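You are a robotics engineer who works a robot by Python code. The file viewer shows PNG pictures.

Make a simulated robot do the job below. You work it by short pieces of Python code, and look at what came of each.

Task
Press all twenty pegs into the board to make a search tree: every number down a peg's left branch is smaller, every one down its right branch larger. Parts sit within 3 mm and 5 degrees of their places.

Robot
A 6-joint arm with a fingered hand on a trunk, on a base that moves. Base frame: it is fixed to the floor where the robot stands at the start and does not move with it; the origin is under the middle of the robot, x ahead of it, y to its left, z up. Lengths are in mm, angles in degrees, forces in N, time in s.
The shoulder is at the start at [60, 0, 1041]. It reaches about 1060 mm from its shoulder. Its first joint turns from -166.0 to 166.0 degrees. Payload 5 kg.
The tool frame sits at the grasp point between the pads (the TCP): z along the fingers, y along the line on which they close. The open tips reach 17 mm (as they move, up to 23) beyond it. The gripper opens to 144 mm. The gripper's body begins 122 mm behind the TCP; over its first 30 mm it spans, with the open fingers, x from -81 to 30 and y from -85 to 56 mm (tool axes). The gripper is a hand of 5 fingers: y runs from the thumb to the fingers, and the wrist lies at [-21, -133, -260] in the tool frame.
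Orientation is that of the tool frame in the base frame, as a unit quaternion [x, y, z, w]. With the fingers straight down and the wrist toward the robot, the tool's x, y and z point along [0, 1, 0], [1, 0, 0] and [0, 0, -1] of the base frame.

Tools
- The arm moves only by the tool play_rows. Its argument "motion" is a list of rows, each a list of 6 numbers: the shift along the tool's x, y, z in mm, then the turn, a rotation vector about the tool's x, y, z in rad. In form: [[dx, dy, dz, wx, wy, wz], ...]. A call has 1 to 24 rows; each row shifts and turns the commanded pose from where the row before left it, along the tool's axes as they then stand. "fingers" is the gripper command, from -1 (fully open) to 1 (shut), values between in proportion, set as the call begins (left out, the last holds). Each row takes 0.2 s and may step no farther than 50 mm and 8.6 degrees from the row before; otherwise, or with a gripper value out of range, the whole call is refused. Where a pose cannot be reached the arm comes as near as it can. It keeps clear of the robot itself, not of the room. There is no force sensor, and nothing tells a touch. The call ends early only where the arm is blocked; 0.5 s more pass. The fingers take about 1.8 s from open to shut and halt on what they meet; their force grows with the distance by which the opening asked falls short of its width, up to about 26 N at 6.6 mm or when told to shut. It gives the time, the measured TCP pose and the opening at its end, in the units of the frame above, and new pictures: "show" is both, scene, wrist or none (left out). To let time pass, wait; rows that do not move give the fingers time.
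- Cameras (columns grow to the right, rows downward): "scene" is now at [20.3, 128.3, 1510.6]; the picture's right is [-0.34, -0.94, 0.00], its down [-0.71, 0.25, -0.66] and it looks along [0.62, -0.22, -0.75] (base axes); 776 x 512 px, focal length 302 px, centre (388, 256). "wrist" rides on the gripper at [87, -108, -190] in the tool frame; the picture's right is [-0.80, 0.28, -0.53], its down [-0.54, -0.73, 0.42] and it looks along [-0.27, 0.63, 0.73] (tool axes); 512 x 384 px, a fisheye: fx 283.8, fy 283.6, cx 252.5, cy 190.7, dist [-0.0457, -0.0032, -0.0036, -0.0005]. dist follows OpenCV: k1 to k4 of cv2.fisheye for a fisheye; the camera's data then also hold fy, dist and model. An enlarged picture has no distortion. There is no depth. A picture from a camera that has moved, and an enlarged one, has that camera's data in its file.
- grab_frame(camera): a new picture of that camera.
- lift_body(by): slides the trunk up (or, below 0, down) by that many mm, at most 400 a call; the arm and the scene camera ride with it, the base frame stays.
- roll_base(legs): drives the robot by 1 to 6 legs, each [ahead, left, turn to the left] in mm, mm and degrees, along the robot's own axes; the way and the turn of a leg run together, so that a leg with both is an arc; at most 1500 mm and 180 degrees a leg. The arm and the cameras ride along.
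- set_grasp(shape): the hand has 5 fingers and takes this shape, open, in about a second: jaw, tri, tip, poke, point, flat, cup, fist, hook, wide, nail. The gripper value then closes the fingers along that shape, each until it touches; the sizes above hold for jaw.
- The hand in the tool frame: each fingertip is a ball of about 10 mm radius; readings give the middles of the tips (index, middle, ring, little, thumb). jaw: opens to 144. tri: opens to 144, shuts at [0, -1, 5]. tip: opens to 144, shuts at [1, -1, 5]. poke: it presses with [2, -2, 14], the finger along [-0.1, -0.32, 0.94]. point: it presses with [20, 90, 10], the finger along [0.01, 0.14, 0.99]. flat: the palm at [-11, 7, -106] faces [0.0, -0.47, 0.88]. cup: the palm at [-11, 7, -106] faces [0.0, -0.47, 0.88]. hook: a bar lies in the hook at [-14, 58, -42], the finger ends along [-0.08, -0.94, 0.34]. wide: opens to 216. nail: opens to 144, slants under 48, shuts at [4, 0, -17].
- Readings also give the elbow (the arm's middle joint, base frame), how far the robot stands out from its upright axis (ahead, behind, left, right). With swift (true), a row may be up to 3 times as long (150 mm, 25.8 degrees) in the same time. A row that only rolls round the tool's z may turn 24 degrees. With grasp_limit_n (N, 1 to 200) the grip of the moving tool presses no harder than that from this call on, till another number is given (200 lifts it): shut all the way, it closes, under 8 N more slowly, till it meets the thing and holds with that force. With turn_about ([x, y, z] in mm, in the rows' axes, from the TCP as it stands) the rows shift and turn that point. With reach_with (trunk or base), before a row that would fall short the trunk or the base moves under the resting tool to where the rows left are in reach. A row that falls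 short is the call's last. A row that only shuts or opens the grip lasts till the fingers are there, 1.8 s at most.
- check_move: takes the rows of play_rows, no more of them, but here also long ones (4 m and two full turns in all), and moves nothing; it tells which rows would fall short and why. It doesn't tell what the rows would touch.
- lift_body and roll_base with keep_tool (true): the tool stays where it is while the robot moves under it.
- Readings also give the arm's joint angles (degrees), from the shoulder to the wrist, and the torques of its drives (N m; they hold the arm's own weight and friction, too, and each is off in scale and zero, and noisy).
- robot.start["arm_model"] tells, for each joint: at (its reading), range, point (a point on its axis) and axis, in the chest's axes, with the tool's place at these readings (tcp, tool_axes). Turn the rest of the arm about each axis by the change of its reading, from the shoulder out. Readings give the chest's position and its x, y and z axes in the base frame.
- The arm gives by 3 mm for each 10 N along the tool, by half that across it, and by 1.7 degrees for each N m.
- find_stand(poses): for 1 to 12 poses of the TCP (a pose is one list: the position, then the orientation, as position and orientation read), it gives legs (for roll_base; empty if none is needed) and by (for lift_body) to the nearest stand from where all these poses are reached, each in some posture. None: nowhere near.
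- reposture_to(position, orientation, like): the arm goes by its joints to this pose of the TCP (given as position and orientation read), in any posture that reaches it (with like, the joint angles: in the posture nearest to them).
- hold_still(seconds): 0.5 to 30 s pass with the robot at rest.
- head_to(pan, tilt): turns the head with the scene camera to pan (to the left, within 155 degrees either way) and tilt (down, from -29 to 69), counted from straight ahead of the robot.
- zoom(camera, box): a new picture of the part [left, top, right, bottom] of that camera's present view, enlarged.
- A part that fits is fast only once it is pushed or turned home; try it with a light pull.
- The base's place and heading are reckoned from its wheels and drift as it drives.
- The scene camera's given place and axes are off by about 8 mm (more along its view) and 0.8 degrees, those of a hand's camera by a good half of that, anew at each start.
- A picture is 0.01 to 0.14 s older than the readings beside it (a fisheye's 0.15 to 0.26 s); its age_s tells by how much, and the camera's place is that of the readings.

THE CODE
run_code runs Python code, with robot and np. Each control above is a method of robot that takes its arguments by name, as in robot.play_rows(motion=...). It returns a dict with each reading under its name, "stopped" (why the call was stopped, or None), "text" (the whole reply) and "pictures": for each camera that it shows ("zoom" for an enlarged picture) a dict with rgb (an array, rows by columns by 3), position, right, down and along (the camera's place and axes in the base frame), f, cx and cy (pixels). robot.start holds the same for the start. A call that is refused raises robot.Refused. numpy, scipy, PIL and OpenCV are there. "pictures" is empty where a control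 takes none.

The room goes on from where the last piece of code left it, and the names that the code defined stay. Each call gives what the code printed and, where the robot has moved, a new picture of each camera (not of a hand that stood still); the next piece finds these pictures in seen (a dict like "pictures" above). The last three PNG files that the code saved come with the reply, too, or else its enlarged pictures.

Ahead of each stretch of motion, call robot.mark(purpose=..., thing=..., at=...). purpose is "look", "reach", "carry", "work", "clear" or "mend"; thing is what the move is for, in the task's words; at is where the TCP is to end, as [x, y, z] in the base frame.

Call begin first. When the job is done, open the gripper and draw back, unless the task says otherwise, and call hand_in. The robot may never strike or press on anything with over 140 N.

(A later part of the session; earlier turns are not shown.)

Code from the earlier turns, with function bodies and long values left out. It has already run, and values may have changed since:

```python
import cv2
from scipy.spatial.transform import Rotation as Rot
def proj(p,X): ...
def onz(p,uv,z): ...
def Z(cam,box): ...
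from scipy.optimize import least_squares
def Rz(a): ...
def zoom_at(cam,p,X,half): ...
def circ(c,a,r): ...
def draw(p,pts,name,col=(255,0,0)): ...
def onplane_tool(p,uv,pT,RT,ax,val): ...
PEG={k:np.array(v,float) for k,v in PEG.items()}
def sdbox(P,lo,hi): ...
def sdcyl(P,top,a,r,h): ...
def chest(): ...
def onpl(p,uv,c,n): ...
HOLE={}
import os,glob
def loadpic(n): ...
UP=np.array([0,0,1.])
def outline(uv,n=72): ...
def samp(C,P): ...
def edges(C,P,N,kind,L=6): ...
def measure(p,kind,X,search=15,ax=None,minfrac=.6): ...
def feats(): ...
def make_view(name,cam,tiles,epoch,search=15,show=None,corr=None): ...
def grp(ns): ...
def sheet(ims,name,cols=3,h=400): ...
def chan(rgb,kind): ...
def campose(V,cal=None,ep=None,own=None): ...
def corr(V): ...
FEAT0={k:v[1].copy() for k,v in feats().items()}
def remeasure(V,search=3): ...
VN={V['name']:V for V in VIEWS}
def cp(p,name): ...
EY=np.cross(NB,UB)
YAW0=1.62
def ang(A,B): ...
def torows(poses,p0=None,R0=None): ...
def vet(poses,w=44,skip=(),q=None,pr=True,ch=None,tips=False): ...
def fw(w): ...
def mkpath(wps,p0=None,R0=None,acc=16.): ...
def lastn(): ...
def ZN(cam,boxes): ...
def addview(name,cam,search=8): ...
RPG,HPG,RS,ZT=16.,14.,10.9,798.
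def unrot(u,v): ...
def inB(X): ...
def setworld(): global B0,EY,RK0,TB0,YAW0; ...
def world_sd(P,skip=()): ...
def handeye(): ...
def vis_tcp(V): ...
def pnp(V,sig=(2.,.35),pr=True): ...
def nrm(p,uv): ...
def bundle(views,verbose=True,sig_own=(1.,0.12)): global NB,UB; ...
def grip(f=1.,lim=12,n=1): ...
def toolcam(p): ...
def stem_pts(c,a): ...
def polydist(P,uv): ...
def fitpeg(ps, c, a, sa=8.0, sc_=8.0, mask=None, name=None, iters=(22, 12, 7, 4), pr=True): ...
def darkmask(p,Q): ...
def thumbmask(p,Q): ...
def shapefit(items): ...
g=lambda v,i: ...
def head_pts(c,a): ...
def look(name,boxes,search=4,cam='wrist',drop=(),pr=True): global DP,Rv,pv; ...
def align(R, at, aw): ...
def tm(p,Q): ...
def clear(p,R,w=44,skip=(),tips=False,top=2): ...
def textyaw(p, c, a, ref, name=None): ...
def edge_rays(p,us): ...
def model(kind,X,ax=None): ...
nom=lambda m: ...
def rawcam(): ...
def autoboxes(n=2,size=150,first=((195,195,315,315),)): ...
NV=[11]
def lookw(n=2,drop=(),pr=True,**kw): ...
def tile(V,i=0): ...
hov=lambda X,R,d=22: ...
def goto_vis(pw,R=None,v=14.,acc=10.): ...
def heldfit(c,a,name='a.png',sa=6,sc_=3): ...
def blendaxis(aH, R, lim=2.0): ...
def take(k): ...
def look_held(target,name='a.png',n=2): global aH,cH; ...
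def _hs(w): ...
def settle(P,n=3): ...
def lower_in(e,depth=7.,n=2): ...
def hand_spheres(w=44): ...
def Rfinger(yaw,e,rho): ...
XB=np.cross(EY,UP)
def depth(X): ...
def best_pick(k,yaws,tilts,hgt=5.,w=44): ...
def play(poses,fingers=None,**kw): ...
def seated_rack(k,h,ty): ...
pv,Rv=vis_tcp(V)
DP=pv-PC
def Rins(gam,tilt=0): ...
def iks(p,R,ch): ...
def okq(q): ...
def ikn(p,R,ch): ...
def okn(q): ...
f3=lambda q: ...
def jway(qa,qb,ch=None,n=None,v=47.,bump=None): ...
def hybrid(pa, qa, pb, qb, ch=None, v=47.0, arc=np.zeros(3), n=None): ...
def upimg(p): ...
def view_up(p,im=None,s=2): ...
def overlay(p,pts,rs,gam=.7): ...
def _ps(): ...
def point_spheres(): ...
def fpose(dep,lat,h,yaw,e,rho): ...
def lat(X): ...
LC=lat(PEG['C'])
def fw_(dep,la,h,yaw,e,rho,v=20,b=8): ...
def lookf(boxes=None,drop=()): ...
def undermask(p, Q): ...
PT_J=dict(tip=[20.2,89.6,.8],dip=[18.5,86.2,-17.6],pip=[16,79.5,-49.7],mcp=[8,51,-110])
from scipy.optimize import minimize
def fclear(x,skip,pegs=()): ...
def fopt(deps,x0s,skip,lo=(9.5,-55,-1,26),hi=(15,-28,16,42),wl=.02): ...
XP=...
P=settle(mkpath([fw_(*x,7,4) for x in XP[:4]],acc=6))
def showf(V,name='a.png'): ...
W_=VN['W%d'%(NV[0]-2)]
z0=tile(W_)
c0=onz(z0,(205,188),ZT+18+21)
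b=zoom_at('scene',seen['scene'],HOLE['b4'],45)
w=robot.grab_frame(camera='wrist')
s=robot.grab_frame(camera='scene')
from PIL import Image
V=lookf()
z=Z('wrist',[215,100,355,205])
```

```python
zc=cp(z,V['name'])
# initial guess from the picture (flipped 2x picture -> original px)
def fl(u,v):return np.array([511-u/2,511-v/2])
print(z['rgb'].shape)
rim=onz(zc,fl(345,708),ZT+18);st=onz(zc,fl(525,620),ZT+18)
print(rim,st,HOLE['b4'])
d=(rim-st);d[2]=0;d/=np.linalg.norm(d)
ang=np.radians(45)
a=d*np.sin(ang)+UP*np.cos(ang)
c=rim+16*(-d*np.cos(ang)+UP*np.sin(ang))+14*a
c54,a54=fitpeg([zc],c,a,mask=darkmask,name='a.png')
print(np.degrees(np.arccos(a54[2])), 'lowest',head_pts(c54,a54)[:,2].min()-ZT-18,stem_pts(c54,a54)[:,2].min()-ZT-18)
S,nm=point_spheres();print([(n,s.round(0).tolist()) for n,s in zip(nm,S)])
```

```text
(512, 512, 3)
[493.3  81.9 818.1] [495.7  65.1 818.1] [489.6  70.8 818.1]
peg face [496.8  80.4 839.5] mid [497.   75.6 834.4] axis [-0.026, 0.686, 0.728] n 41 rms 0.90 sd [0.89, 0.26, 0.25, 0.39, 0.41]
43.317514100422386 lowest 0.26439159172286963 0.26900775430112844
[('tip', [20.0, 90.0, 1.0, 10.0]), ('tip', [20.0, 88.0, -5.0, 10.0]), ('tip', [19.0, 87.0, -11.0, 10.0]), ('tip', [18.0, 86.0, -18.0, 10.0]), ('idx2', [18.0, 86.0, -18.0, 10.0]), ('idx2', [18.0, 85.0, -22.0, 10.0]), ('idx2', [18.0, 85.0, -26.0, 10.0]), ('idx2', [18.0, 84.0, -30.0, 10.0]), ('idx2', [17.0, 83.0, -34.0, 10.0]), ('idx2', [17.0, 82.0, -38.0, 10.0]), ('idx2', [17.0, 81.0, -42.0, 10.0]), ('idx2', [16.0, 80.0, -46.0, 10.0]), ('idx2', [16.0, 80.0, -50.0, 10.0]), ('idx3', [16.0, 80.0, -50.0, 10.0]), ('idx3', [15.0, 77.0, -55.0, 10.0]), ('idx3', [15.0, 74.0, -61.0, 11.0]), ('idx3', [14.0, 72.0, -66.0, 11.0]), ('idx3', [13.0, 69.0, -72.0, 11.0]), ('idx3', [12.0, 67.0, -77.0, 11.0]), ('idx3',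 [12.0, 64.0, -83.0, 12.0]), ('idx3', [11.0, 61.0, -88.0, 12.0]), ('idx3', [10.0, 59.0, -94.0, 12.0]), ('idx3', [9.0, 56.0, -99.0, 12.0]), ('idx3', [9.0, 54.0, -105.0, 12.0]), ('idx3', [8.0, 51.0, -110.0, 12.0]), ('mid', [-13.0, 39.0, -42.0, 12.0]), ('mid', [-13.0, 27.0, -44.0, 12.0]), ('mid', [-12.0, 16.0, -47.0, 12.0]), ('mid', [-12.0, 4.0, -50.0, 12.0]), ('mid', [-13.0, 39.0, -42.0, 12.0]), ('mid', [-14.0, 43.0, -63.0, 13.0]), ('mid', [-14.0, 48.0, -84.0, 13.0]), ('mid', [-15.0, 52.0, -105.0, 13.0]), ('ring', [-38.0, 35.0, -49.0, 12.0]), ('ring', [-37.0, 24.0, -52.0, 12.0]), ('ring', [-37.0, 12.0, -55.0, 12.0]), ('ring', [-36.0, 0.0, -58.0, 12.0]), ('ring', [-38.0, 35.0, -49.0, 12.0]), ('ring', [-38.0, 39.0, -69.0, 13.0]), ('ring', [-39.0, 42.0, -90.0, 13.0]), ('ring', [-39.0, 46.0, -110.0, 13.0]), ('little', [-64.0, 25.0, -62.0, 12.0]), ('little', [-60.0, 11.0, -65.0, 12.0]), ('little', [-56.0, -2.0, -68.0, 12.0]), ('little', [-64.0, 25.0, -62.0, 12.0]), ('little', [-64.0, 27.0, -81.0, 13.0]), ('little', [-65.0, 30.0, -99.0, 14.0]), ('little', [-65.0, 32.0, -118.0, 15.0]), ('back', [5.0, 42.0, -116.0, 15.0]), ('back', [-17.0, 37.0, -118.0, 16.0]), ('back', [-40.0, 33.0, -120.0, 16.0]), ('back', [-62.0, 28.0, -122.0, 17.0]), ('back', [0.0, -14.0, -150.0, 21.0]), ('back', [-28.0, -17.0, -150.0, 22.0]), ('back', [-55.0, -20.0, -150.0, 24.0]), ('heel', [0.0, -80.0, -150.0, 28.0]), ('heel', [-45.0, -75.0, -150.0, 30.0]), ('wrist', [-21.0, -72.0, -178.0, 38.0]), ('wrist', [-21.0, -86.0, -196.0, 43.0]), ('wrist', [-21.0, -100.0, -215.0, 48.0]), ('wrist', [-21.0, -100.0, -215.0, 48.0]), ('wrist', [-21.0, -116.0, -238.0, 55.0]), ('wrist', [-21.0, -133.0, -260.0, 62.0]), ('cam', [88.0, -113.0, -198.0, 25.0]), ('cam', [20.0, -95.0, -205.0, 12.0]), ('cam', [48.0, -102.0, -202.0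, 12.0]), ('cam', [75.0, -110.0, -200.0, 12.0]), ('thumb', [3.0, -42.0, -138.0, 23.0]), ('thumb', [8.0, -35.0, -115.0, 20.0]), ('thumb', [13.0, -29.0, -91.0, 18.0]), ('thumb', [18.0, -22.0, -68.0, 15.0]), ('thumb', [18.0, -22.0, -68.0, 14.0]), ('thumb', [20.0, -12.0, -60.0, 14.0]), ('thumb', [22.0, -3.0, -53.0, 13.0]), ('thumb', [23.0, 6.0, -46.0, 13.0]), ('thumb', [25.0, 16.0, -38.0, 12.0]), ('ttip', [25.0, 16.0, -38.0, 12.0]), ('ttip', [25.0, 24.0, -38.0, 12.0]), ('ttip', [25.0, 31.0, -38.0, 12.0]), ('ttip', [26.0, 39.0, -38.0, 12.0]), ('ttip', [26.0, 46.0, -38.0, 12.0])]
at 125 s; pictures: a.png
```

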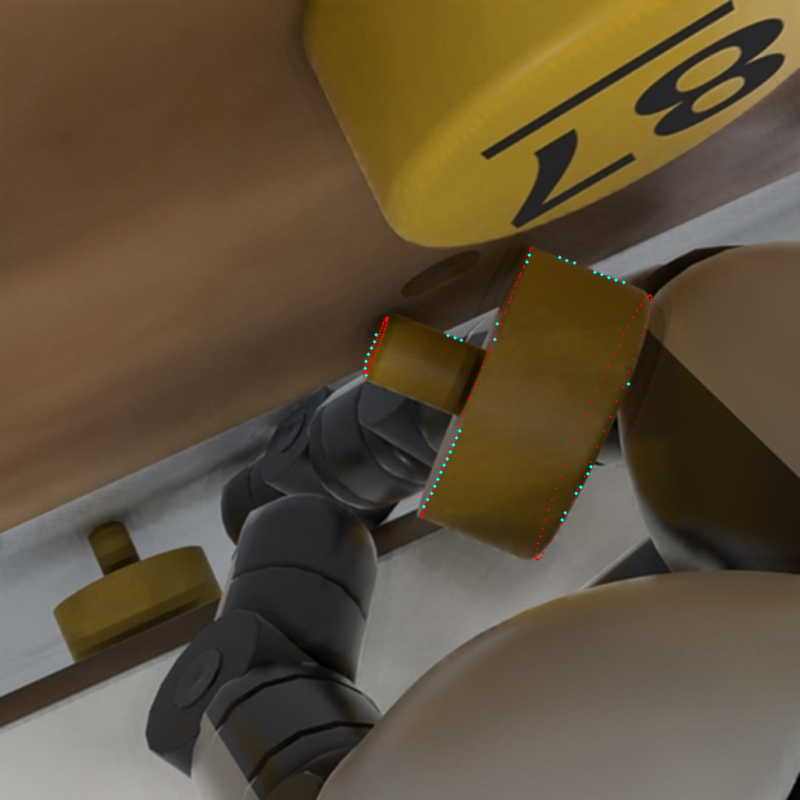

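```python
TIP={'54':(c54,a54)}
_wsd0=world_sd
def world_sd(P,skip=()):
    D=_wsd0(P,skip)
    for k,(c,a) in TIP.items():
        if k not in skip:D['t'+k]=np.minimum(sdcyl(P,c,a,16,14),sdcyl(P,c,a,4,26))
    return D
for k in PT_J:print(k,pv+Rv@np.array(PT_J[k]))
print(clear(pv,Rv,top=6,tips=True))
for x in XP[3:]:
    p,R=fpose(*x);print(np.round(x,1),clear(p,R,top=6,tips=True),p+R@np.array(PT_J['mcp']))
for dl in [20,10,0,-10,-20,-30]:
    x=list(XP[5]);x[1]=LC+dl;p,R=fpose(*x);print(dl,clear(p,R,top=6,tips=True,skip=['C']))
print(PEG.keys())
```

```text
tip [617.2  53.  811. ]
dip [602.   63.8 812.9]
pip [574.8  82.  816.3]
mcp [516.2 108.9 835. ]
[(1.4, 'table', 'tip'), (2.2, 'board', 'idx2'), (3.9, '21', 'back'), (4.7, 'rack', 'idx3'), (5.7, 'C', 'tip'), (7.5, 't54', 'back')]
[  20.  -258.5   11.6  -36.6    5.6   38.5] [(1.6, 'board', 'idx2'), (2.1, 'table', 'tip'), (4.5, 'C', 'tip'), (4.6, '21', 'back'), (4.9, 'rack', 'idx3'), (7.1, 't54', 'back')] [516.5 108.2 835.2]
[  27.  -257.5   11.8  -40.7    3.1   39. ] [(1.9, 'board', 'idx2'), (2.3, 'table', 'tip'), (4.5, '21', 'back'), (4.7, 'C', 'tip'), (5.3, 'rack', 'back'), (11.3, 't54', 'thumb')] [527.1 117.1 830.5]
[  34.5 -257.1   12.5  -44.1    0.6   35.2] [(0.6, 't54', 'thumb'), (2.4, 'board', 'idx2'), (2.8, 'table', 'idx2'), (5.9, 'rack', 'back'), (6.0, 'C', 'tip'), (8.2, '21', 'back')] [537.6 123.4 825.4]
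20 [(2.4, 'board', 'idx2'), (2.8, 'table', 'idx2'), (3.1, 't54', 'thumb'), (5.9, 'rack', 'back'), (9.4, '21', 'back'), (16.0, 'sLRRL', 'mid')]
10 [(2.4, 'board', 'idx2'), (2.8, 'table', 'idx2'), (5.9, 'rack', 'back'), (6.8, 't54', 'thumb'), (10.5, 'sLRRL', 'mid'), (12.7, '21', 'back')]
0 [(2.4, 'board', 'idx2'), (2.8, 'table', 'idx2'), (5.6, 't54', 'back'), (5.9, 'rack', 'back'), (7.3, 'sLRRL', 'mid'), (17.8, '21', 'back')]
-10 [(2.0, 't54', 'back'), (2.4, 'board', 'idx2'), (2.8, 'table', 'idx2'), (5.9, 'rack', 'back'), (6.0, 'sLRRL', 'ring'), (24.1, '87', 'back')]
-20 [(-1.1, 't54', 'back'), (2.4, 'board', 'idx2'), (2.8, 'table', 'idx2'), (5.4, 'sLRRL', 'ring'), (5.9, 'rack', 'back'), (21.5, 'sLRRR', 'mid')]
-30 [(-0.3, 't54', 'back'), (2.4, 'board', 'idx2'), (2.8, 'table', 'idx2'), (5.7, 'sLRRL', 'ring'), (5.9, 'rack', 'back'), (14.8, 'sLRRR', 'mid')]
dict_keys(['57', '78', '35', '87', '63', '24', '74', '32', '27', '53', '45', '83', 'C', 'D', '75', '21', '42', '48', '72'])
at 125 s; pictures: none, as the robot has not moved
```

```python
import time
def fbest(dep,la,x0,skip=('C',),lo=(10.5,-58,-2,26),hi=(14,-38,18,55)):
    x0=np.array(x0,float)
    def f(x):
        c=fclear([dep,la,*x],skip);return np.log(np.exp(-c*1.2).sum())/1.2+np.sum(np.array([.05,.004,.004,.004])*(x-x0)**2)
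    s=minimize(f,x0,method='Powell',bounds=list(zip(lo,hi)),options=dict(xtol=.2,ftol=1e-2,maxfev=160))
    p,R=fpose(dep,la,*s.x);print(dep,round(la-LC,1),s.x.round(1),clear(p,R,skip=skip,top=4,tips=True))
    return s.x
t=time.time()
for dep,dl in [(34.5,30),(34.5,10),(34.5,-10),(34.5,-25),(30,-30),(25,-35),(20,-40),(12,-45),(5,-50)]:
    fbest(dep,LC+dl,[12.5,-46,1+(34.5-dep)*.3,37])
print(time.time()-t)
```

```text
34.5 30.0 [ 12.5 -40.8   1.3  36.3] [(1.8, 'board', 'ttip'), (3.0, 'table', 'tip'), (4.7, 'rack', 'back'), (4.8, 't54', 'thumb')]
34.5 10.0 [ 12.3 -44.9   0.8  34.7] [(2.5, 'board', 'idx2'), (2.7, 'table', 'idx2'), (6.1, 't54', 'thumb'), (6.8, 'rack', 'back')]
34.5 -10.0 [ 13.2 -46.6   0.3  35.3] [(1.8, 'board', 'ttip'), (3.2, 'table', 'idx2'), (4.6, 't54', 'back'), (5.2, 'sLRRL', 'ring')]
34.5 -25.0 [ 13.8 -43.3   1.1  37.9] [(0.6, 'board', 'idx2'), (2.5, 't54', 'back'), (4.3, 'table', 'tip'), (4.9, 'sLRRL', 'ring')]
30 -30.0 [ 12.1 -50.6   2.4  37.1] [(1.3, 'board', 'idx2'), (2.6, 'table', 'tip'), (3.4, 'sLRRL', 'ring'), (3.5, 't54', 'back')]
25 -35.0 [ 12.3 -51.    1.5  40.9] [(2.2, 'board', 'idx2'), (2.8, 'table', 'tip'), (4.3, 't54', 'back'), (4.5, 'sLRRL', 'ring')]
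20 -40.0 [ 12.4 -55.1   1.1  40.6] [(2.6, 'board', 'idx2'), (2.9, 'table', 'tip'), (5.2, 't54', 'back'), (6.0, 'sLRRL', 'ring')]
12 -45.0 [ 11.6 -39.1   6.3  39.4] [(2.1, 'table', 'tip'), (2.5, 'board', 'tip'), (5.1, 'rack', 'idx3'), (6.7, 't54', 'back')]
5 -50.0 [ 12.4 -42.    7.4  38. ] [(2.7, 'board', 'tip'), (2.9, 'table', 'tip'), (6.3, 'rack', 'idx3'), (7.3, 't54', 'back')]
6.892194032669067
at 125 s; pictures: none, as the robot has not moved
```

```python
W=[fw_(27,LC+30.2,11.8,-39.5,3.1,38.5,20,6),fw_(34.5,LC+29.5,12.5,-41.5,1.3,36,20,5),fw_(34.5,LC+14,12.5,-44,0.9,35,25,0)]
P=settle(mkpath(W))
vet([(p+DP,R) for p,R in P],skip=['C'],tips=True)
robot.mark(purpose='work',thing='peg under the board',at=P[-1][0].round(1).tolist())
r=play(P)
V=lookf()
z=Z('wrist',[200,140,300,215]);zc=cp(z,V['name'])
Image.fromarray(z['rgb'][::-1,::-1]).resize((1024,1024),Image.BICUBIC).save('a.png')
```

```text
Traceback (most recent call last):
  File "code104", line 2, in <module>
    P=settle(mkpath(W))
             ~~~~~~^^^
  File "code30", line 4, in mkpath
    return _mk([(w[0],w[1],float(w[2]),*w[3:]) for w in wps],p0,R0,acc)
  File "code29", line 21, in mkpath
    L=[max(np.linalg.norm(Ps[i+1]-Ps[i]),K*ang(Rs[i],Rs[i+1]),1e-3) for i in range(len(wps))];S=np.r_[0,np.cumsum(L)]
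                                           ~~~^^^^^^^^^^^^^^^
TypeError: 'numpy.float64' object is not callable
at 125 s; pictures: none, as the robot has not moved
```

```python
import linecache,re
def ang(A,B):return np.degrees(np.linalg.norm(Rot.from_matrix(A.T@B).as_rotvec()))
import types
KEEP={k:v for k,v in globals().items() if isinstance(v,types.FunctionType)}
print(sorted(KEEP))
W=[fw_(27,LC+30.2,11.8,-39.5,3.1,38.5,8,6),fw_(34.5,LC+29.5,12.5,-41.5,1.3,36,8,5),fw_(34.5,LC+14,12.5,-44,0.9,35,6,0)]
P=settle(mkpath(W))
vet([(p+DP,R) for p,R in P],skip=['C'],tips=True)
```

```text
['Rfinger', 'Rins', 'Rp', 'Rx', 'Ry', 'Rz', 'Z', 'ZN', '_f', '_hs', '_hs0', '_mk', '_play', '_ps', '_tiphs', '_wsd0', 'addview', 'align', 'ang', 'autoboxes', 'basis', 'best_pick', 'blendaxis', 'brief', 'bundle', 'campose', 'chan', 'chest', 'circ', 'clear', 'corr', 'cp', 'darkmask', 'depth', 'draw', 'edge_rays', 'edges', 'f3', 'fbest', 'fclear', 'feats', 'fitpeg', 'fk', 'fl', 'fopt', 'fpose', 'fw', 'fw_', 'g', 'goto_vis', 'grip', 'grp', 'hand_spheres', 'handeye', 'head_pts', 'heldfit', 'hov', 'hybrid', 'ik', 'ikn', 'iks', 'inB', 'jway', 'keep', 'lastn', 'lat', 'least_squares', 'loadpic', 'look', 'look_held', 'lookf', 'lookw', 'lower_in', 'make_view', 'measure', 'minimize', 'mkpath', 'model', 'nom', 'nrm', 'okn', 'okq', 'onpl', 'onplane_tool', 'onz', 'outline', 'overlay', 'play', 'pnp', 'point_spheres', 'polydist', 'pose', 'proj', 'rawcam', 'ray', 'remeasure', 'samp', 'sdbox', 'sdcyl', 'seated_rack', 'settle', 'setworld', 'shapefit', 'sheet', 'showf', 'stem_pts', 'support', 'take', 'textyaw', 'thumbmask', 'tile', 'tm', 'toolcam', 'topdown', 'torows', 'tri', 'undermask', 'unrot', 'upimg', 'vet', 'view_up', 'vis_tcp', 'world_sd', 'yel', 'ymask', 'zoom_at']
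11 rows; ik err 0.0 max dq [1. 1. 1. 2. 3. 2.] min|J6| 39 end [ -17.   24.  113.   66.  -54. -142.] 
   clear [(1.6, 'table', 'tip', 0), (1.9, 'board', 'idx2', 2), (3.4, '21', 'back', 0), (4.2, 'rack', 'back', 3)]
at 125 s; pictures: none, as the robot has not moved
```

```python
robot.mark(purpose='work',thing='peg under the board',at=P[-1][0].round(1).tolist())
r=play(P)
V=lookf()
z=Z('wrist',[200,140,300,215]);zc=cp(z,V['name'])
Image.fromarray(z['rgb'][::-1,::-1]).resize((1024,1024),Image.BICUBIC).save('a.png')
```

```text
t 127.3 pos [579.1   3.9 880.5] err [ 2.2 -1.7 -0.6] ang 0.49 open 136.3 q [ -17.   24.  113.   66.  -53. -143.] chest z 894.3
pnp 11 rms 0.18 [1.06, -0.68, 0.43, 0.07, -0.12, 0.15] sd [0.27, 0.16, 0.18, 0.03, 0.03, 0.03]
vis [577.8   2.9 880.5] DP [ 0.9 -2.6 -0.5] dR [0.28, 0.14, 0.24] ['sRL', 'sRLL', 'sRLLR', 'sRLR', 'sRLRR', 'sRRRL', 'hb5', 'sLRRR', 'sT', 'sRR', 'sR']
tip: depth 34.5 lat-LC 13.1 h 14.6 read [19.8, 89.0, -0.7] [24.6, 43.4, -38.0] torq [  0.2 -26.8 -13.   -1.1  -2.4  -0. ]
at 127 s; pictures: scene, wrist, a.png
```

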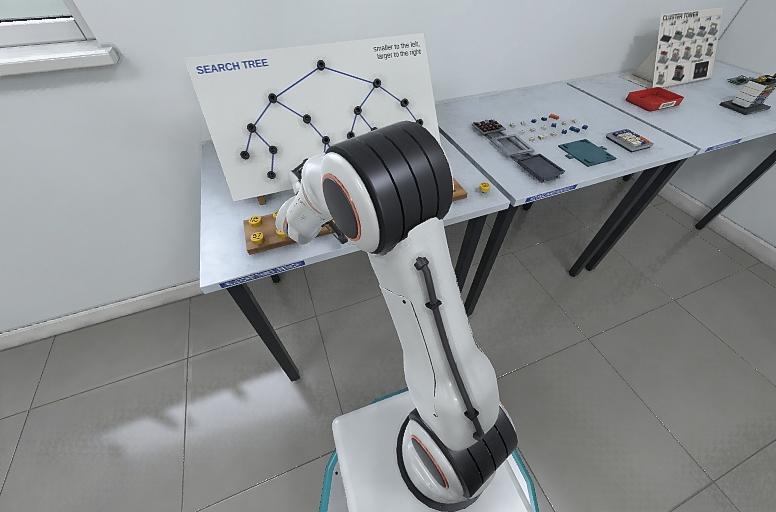

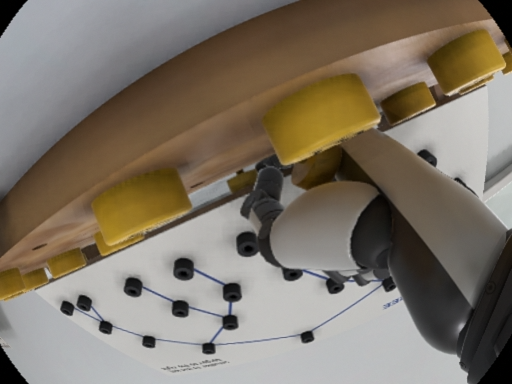

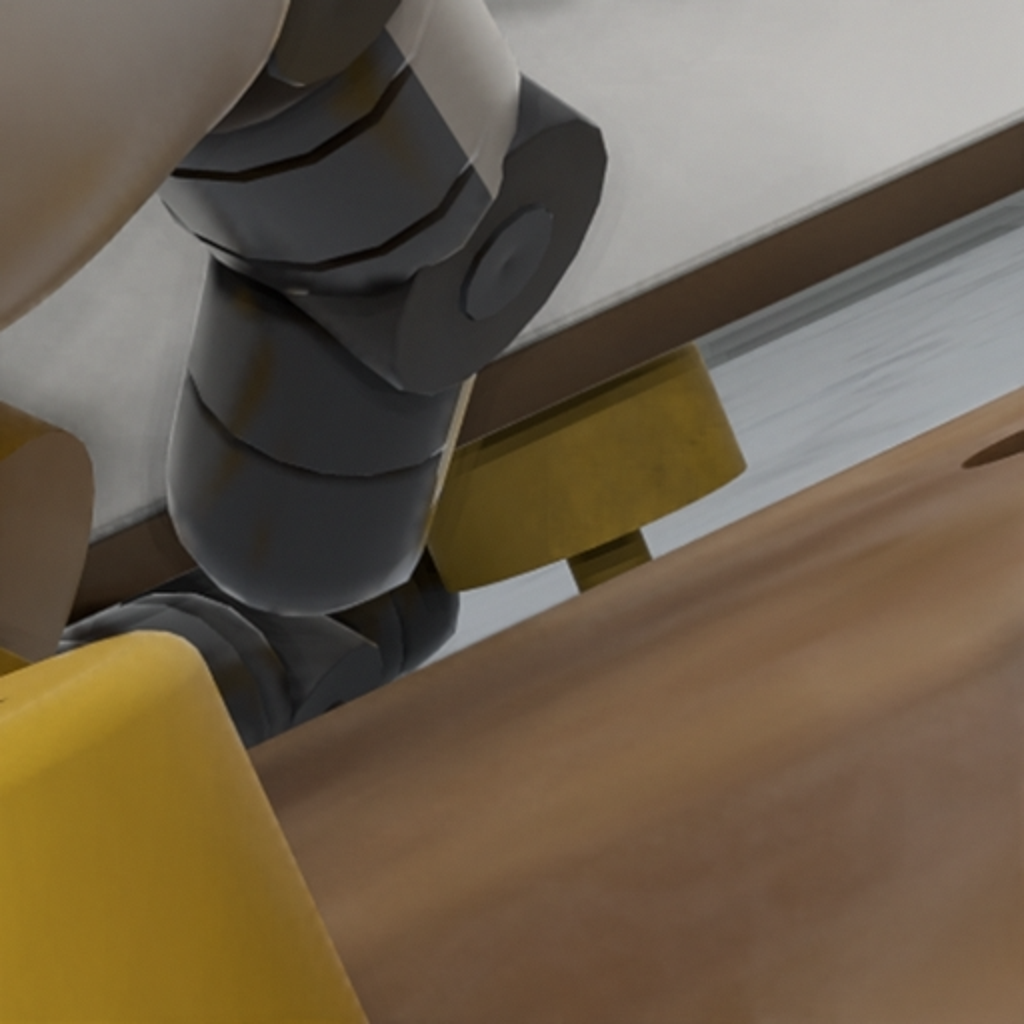

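```python
cC,aC=fitpeg([zc],PEG['C']+[-3,-10,0],UP,mask=undermask,name='a.png',sa=4)
print('C depth %.1f lat %.1f'%(depth(cC),lat(cC)-LC))
print(clear(pv,Rv,top=6,tips=True,skip=['C']))
z2=Z('wrist',[250,120,370,210])
Image.fromarray(z2['rgb'][::-1,::-1]).resize((1024,1024),Image.BICUBIC).save('b.png')
z2c=cp(z2,V['name']);im=z2['rgb'].copy()
for q in proj(z2c,np.vstack([circ(c54,a54,15.9),circ(c54-14*a54,a54,15.9)]))[::2]:cv2.circle(im,(int(q[0]),int(q[1])),1,(255,0,0),-1)
Image.fromarray(im[::-1,::-1]).resize((1024,1024),Image.BICUBIC).save('b.png')
```

```text
peg face [621.4  14.1 826.2] mid [621.6  14.3 819.2] axis [-0.02, -0.026, 0.999] n 48 rms 0.37 sd [1.32, 0.24, 0.18, 0.56, 0.17]
C depth 22.6 lat -8.6
[(-0.2, 'board', 'idx2'), (5.1, 'table', 'tip'), (7.9, 'rack', 'back'), (9.3, 't54', 'thumb'), (10.4, 'sLRRL', 'mid'), (15.1, '21', 'back')]
at 127 s; pictures: a.png, b.png
```

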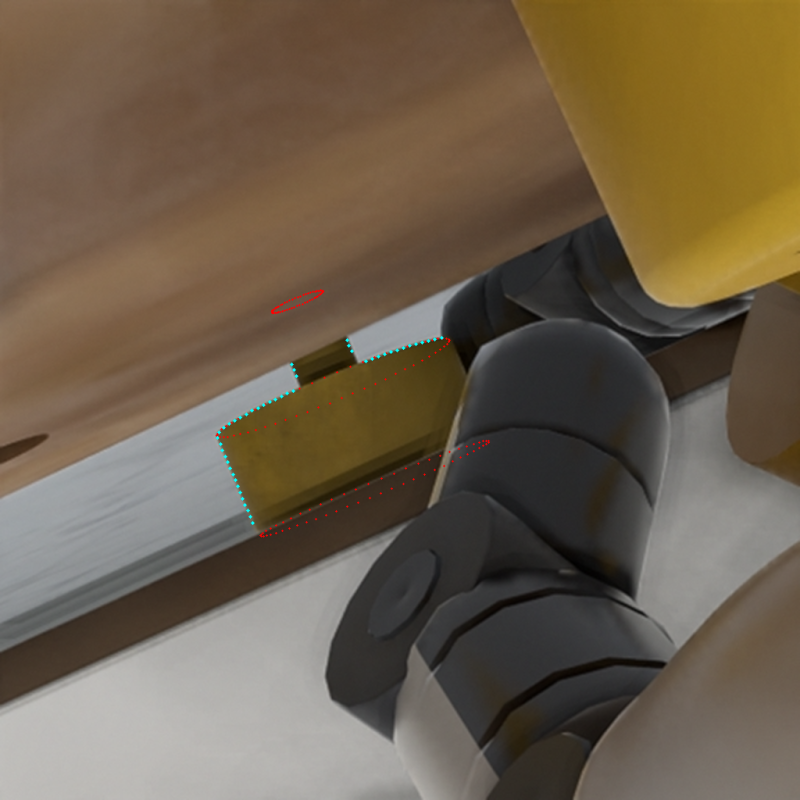

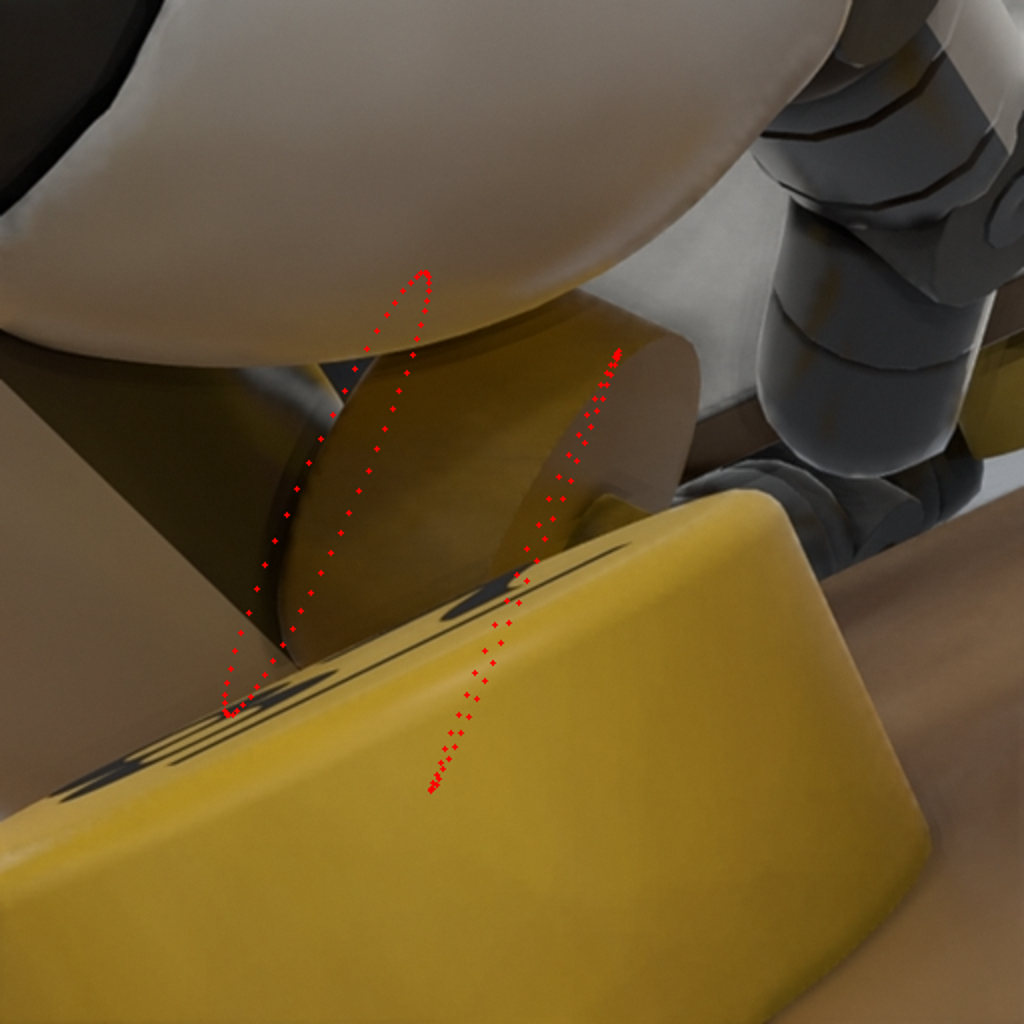

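```python
def tipped_pose(mid_xy,phi,z0):
    th=np.radians(43.3);a=np.array([np.cos(phi)*np.sin(th),np.sin(phi)*np.sin(th),np.cos(th)])
    m=np.array([*mid_xy,z0+16.05]);return m+7*a,a
sil=np.array([fl(*q) for q in [(583,290),(640,316),(690,343),(698,380),(690,450),(675,495),(375,360),(340,410),(300,490),(280,570),(285,640)]])
def f_(x):
    c,a=tipped_pose(x[:2],x[2],ZT+18);return polydist(sil,proj(z2c,head_pts(c,a)))
s_=least_squares(f_,[500,70,1.2]);print(s_.x[:2],np.degrees(s_.x[2]),s_.fun.round(1))
c54,a54=tipped_pose(s_.x[:2],s_.x[2],ZT+18);TIP['54']=(c54,a54)
im=z2['rgb'].copy()
for q in proj(z2c,np.vstack([circ(c54,a54,15.9),circ(c54-14*a54,a54,15.9),circ(c54-26*a54,a54,4)]))[::2]:cv2.circle(im,(int(q[0]),int(q[1])),1,(255,0,0),-1)
Image.fromarray(im[::-1,::-1]).resize((1024,1024),Image.BICUBIC).save('b.png')
hp=head_pts(c54,a54);print('rim contact',hp[np.argmin(hp[:,2])],'rack coords',(hp[np.argmin(hp[:,2])]-RK0)@Rz(YAW0))
sp=stem_pts(c54,a54);print('stem contact',(sp[np.argmin(sp[:,2])]-RK0)@Rz(YAW0))
print(clear(pv,Rv,top=6,tips=True,skip=['C']))
```

```text
[502.9  71.4] 65.7087076401362 [-0.3 -0.1 -0.3 -0.6  1.   0.8 -1.9 -0.7  0.4  0.1  1.2]
rim contact [506.   77.4 818.1] rack coords [ 107.6 -214.7  818.1]
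stem contact [  99.7 -230.2  818.1]
[(-0.2, 'board', 'idx2'), (5.1, 'table', 'tip'), (7.9, 'rack', 'back'), (8.7, 't54', 'thumb'), (10.4, 'sLRRL', 'mid'), (15.1, '21', 'back')]
at 127 s; pictures: b.png
```

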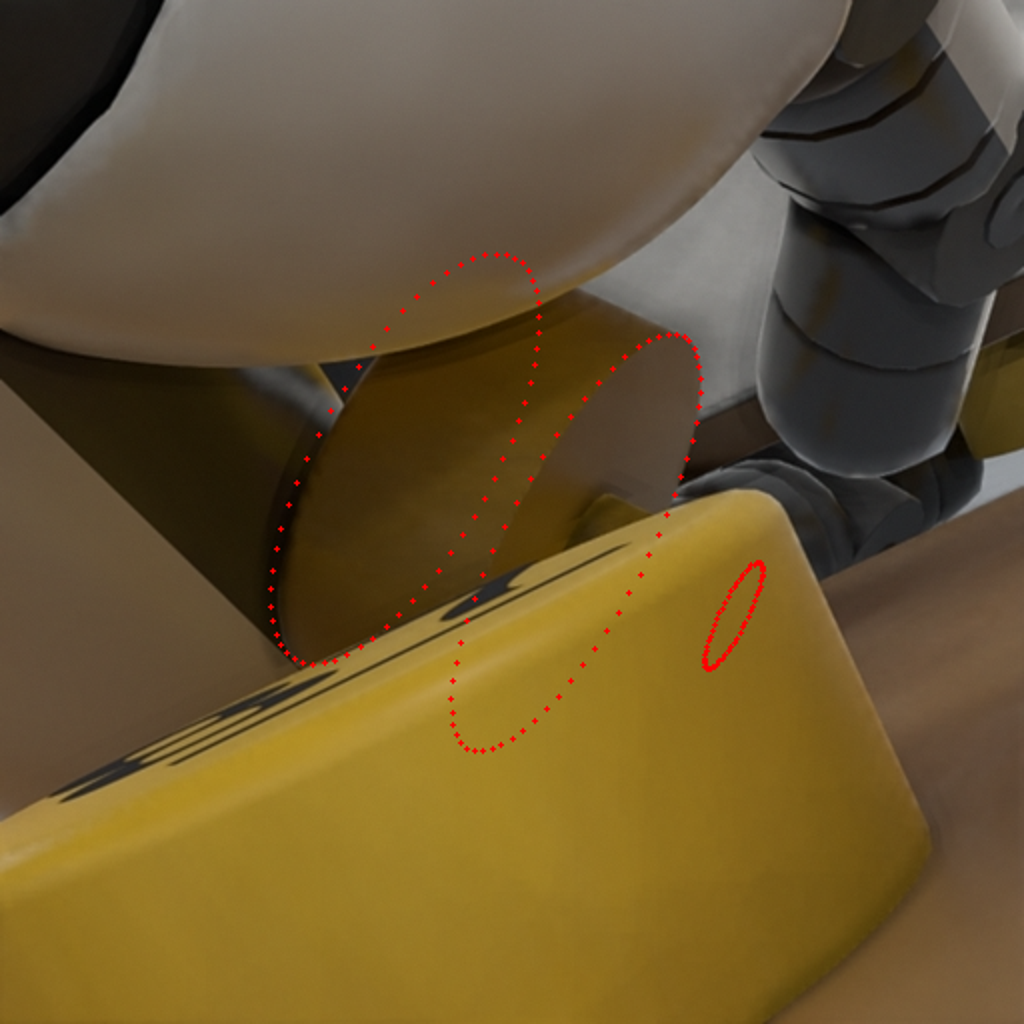

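```python
S_,nm_=point_spheres()
for i,n in enumerate(nm_):
    if n=='thumb' and S_[i,2]<-80:S_[i,3]+=3
PEG.pop('C',None)
for dep,dl in [(34.5,3),(34.5,-6),(30,-12),(25,-18),(21,-24),(15,-30),(8,-38),(2,-45)]:
    fbest(dep,LC+dl,[13,-46,1+(34.5-dep)*.2,38],lo=(12,-58,-2,26),hi=(14.5,-42,18,55))
```

```text
34.5 3.0 [ 12.7 -44.7   0.4  35.1] [(2.3, 'board', 'idx2'), (2.8, 'table', 'idx2'), (6.3, 'rack', 'back'), (6.8, 't54', 'back')]
34.5 -6.0 [ 13.  -47.   -0.3  34.4] [(2.5, 'board', 'idx2'), (2.5, 'table', 'idx2'), (5.6, 't54', 'back'), (6.9, 'sLRRL', 'mid')]
30 -12.0 [ 13.8 -50.3  -1.   39.5] [(2.4, 'board', 'idx2'), (2.6, 'table', 'idx2'), (5.9, 'sLRRL', 'ring'), (7.1, 't54', 'back')]
25 -18.0 [ 13.2 -52.9  -0.3  39.5] [(2.6, 'board', 'idx2'), (2.6, 'table', 'idx2'), (5.2, 't54', 'back'), (5.9, 'sLRRL', 'ring')]
21 -24.0 [ 12.4 -54.    2.2  43.3] [(1.8, 'board', 'idx2'), (2.9, 'table', 'tip'), (3.1, 't54', 'back'), (3.8, 'sLRRL', 'ring')]
15 -30.0 [ 12.1 -56.8   4.3  46.2] [(1.5, 'board', 'idx2'), (2.6, 'table', 'tip'), (3.8, 'sLRRL', 'ring'), (3.9, 't54', 'back')]
8 -38.0 [ 12.2 -57.9   8.7  48.1] [(1.0, 'board', 'idx2'), (2.7, 'table', 'tip'), (3.5, 't54', 'back'), (7.0, 'sLRRL', 'ring')]
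2 -45.0 [ 12.3 -42.5  12.6  38.5] [(2.6, 'board', 'tip'), (2.8, 'table', 'tip'), (5.9, 't54', 'idx3'), (14.2, 'rack', 'idx3')]
at 127 s; pictures: none, as the robot has not moved
```

```python
def parts(p,R,names=('ttip',),obj='board'):
    S,nm=hand_spheres();P=S[:,:3]@R.T+p;d=world_sd(P)[obj]-S[:,3]
    return {n:round(float(min(x for x,m in zip(d,nm) if m==n)),1) for n in names}
W=[fw_(34.3,LC+13.5,13.2,-44.5,0.4,35.3,4,1),fw_(33.5,LC+4,13.2,-46.5,0,36,5,4),fw_(32,LC-3,13.5,-49,-0.4,37.5,5,0)]
P=settle(mkpath(W))
vet([(p+DP,R) for p,R in P],skip=['C'],tips=True);print(parts(pv,Rv),parts(P[-1][0]+DP,P[-1][1]))
robot.mark(purpose='work',thing='peg under the board',at=P[-1][0].round(1).tolist())
r=play(P)
def lookC(c0):
    global V,z,zc,cC,aC
    V=lookf()
    z=Z('wrist',[200,140,300,215]);zc=cp(z,V['name'])
    Image.fromarray(z['rgb'][::-1,::-1]).resize((1024,1024),Image.BICUBIC).save('b.png')
    try:
        cC,aC=fitpeg([zc],c0,UP,mask=undermask,name='a.png',sa=4)
        print('peg depth %.1f lat %.1f'%(depth(cC),lat(cC)-LC),'tilt: front-down %.1f right %.1f'%(np.degrees(-aC@XB),np.degrees(-aC@EY)))
    except Exception as e:print('fit',e)
    print(clear(pv,Rv,top=5,tips=True,skip=['C']),parts(pv,Rv))
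lookC(cC+[-9,-10,0])
```

```text
10 rows; ik err 0.0 max dq [0. 1. 0. 1. 2. 1.] min|J6| 53 end [ -18.   26.  110.   75.  -58. -148.] 
   clear [(1.7, 'board', 'idx2', 0), (2.6, 't54', 'thumb', 0), (2.8, 'table', 'idx2', 6)]
{'ttip': 1.4} {'ttip': 3.0}
t 129.5 pos [573.9  -3.1 881. ] err [ 0.8 -1.  -1.2] ang 0.61 open 136.3 q [ -19.   26.  110.   76.  -58. -149.] chest z 894.2
pnp 12 rms 0.15 [0.53, -1.3, 0.32, 0.11, 0.05, 0.11] sd [0.24, 0.15, 0.2, 0.02, 0.03, 0.03]
vis [575.   -3.1 881.1] DP [ 1.9 -1.1 -1.1] dR [0.64, 0.02, -0.09] ['sRLLR', 'sRLR', 'sRLRR', 'sRR', 'sRRR', 'sRRRL', 'sRRRR', 'sR', 'hb5', 'sT', 'sRL', 'sRLL']
tip: depth 33.1 lat-LC -0.8 h 13.2 read [20.5, 88.4, 0.2] [24.6, 43.4, -38.0] torq [  0.5 -27.2 -12.7  -1.4  -2.6   0. ]
peg face [616.1   1.9 826.2] mid [616.2   2.  819.2] axis [-0.015, -0.017, 1.0] n 49 rms 0.37 sd [1.18, 0.33, 0.18, 0.6, 0.2]
peg depth 16.9 lat -20.7 tilt: front-down 0.9 right 1.0
[(2.0, 'board', 'idx3'), (3.0, 'table', 'idx2'), (4.3, 't54', 'thumb'), (6.7, 'sLRRL', 'mid'), (10.6, '21', 'back')] {'ttip': 2.0}
at 130 s; pictures: scene, wrist, b.png, a.png
```

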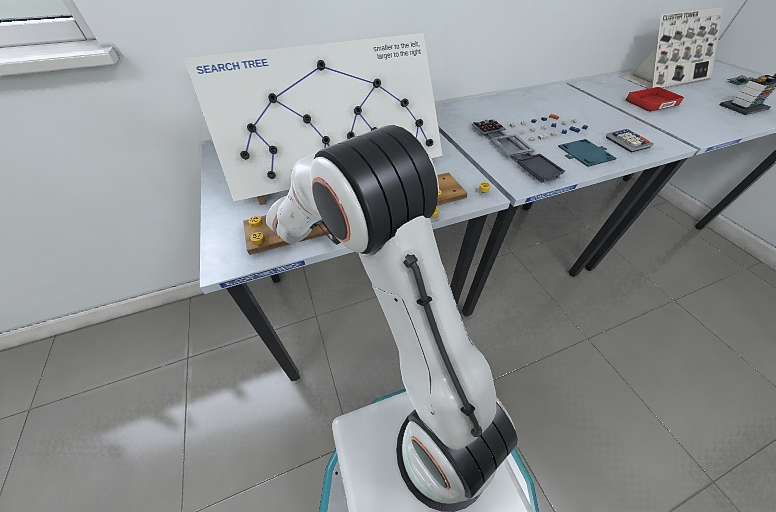

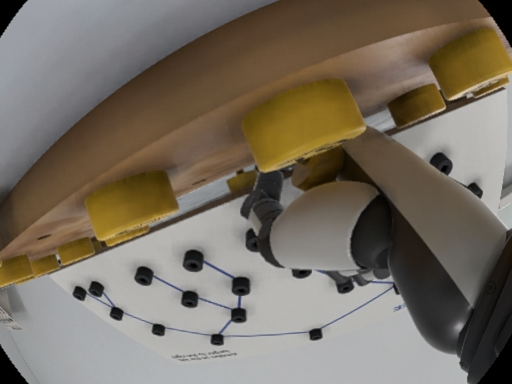

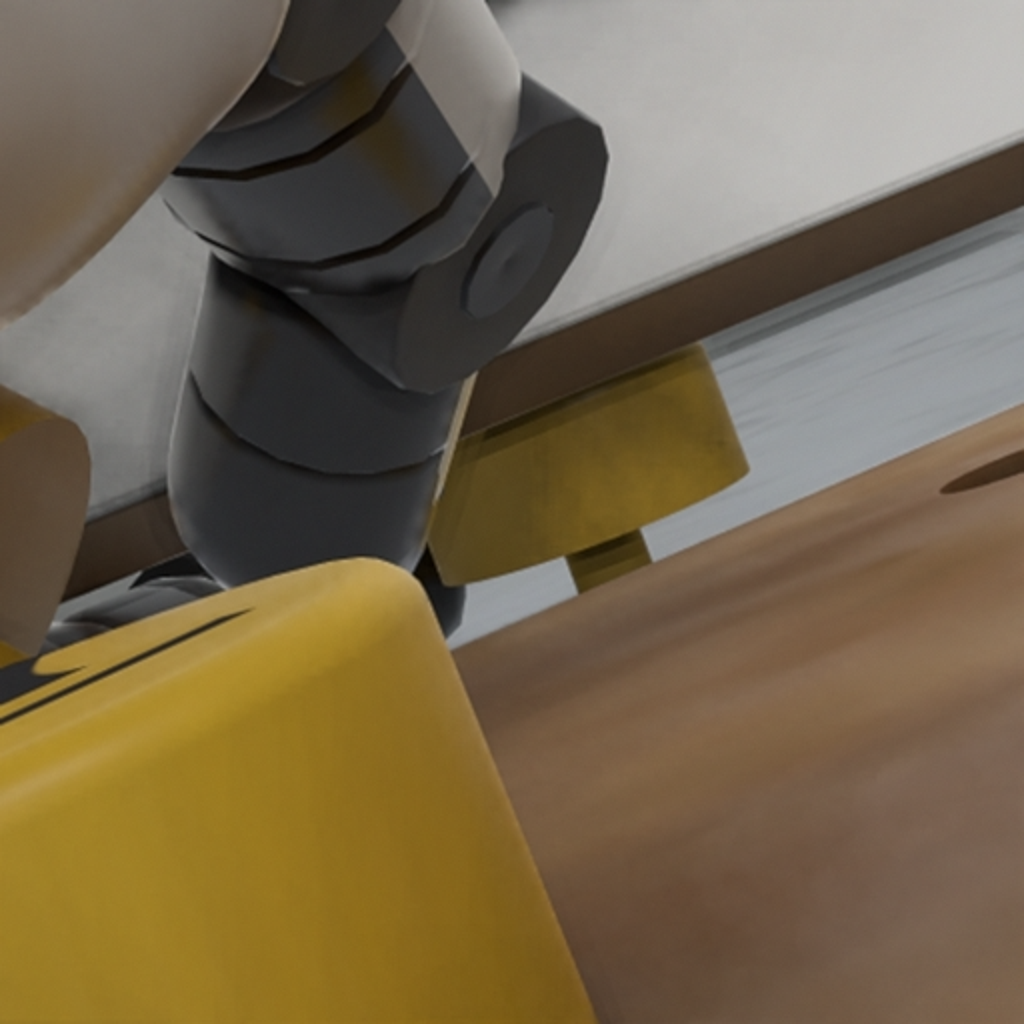

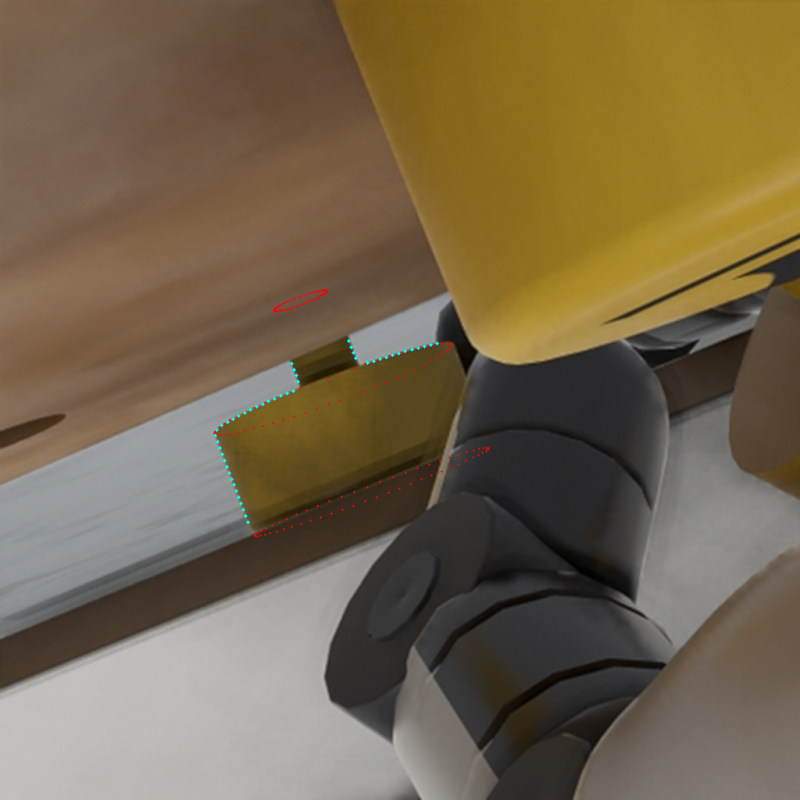

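```python
W=[fw_(31,LC-7,13.6,-50,-0.3,38,4,3),fw_(27.5,LC-13,13.9,-51.5,0,39,4,0)]
P=settle(mkpath(W))
vet([(p+DP,R) for p,R in P],skip=['C'],tips=True);print(parts(P[-1][0]+DP,P[-1][1]))
robot.mark(purpose='work',thing='peg under the board',at=P[-1][0].round(1).tolist())
r=play(P)
lookC(cC+[-7,-10,0])
```

```text
8 rows; ik err 0.0 max dq [0. 0. 0. 1. 0. 1.] min|J6| 58 end [ -18.   26.  109.   80.  -58. -153.] 
   clear [(1.6, 'board', 'idx2', 4), (2.7, 'table', 'idx2', 0), (5.5, 't54', 'thumb', 0), (6.3, 'sLRRL', 'mid', 1)]
{'ttip': 5.9}
t 131.3 pos [569.6 -11.  883. ] err [ 0.9 -0.5 -1.8] ang 0.23 open 136.3 q [ -19.   26.  109.   80.  -59. -152.] chest z 894.3
pnp 14 rms 1.58 [1.51, -0.9, 0.71, 0.12, -0.04, 0.04] sd [0.14, 0.15, 0.16, 0.02, 0.03, 0.02]
vis [569.4 -11.8 883.5] DP [ 0.7 -1.3 -1.2] dR [0.25, -0.16, 0.0] ['hb5', 'sRLLR', 'sRLR', 'sRLRR', 'sRR', 'sRRR', 'sRRRL', 'sRRRR', 'sR', 'sT', 'sRL', 'sRLL', 'sLLRL', 'hb4']
tip: depth 26.5 lat-LC -12.9 h 14.0 read [20.8, 88.8, 0.2] [24.6, 43.4, -38.0] torq [  0.  -28.3 -13.2  -1.6  -2.4  -0. ]
peg face [616.9 -13.4 826.1] mid [616.9 -13.3 819.1] axis [-0.0, -0.003, 1.0] n 57 rms 0.47 sd [1.04, 0.34, 0.19, 0.54, 0.22]
peg depth 17.2 lat -35.9 tilt: front-down 0.0 right 0.2
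[(1.4, 'board', 'idx2'), (3.8, 'table', 'idx2'), (6.3, 't54', 'back'), (7.6, 'sLRRL', 'ring'), (9.3, 'rack', 'back')] {'ttip': 6.9}
at 131 s; pictures: scene, wrist, b.png, a.png
```

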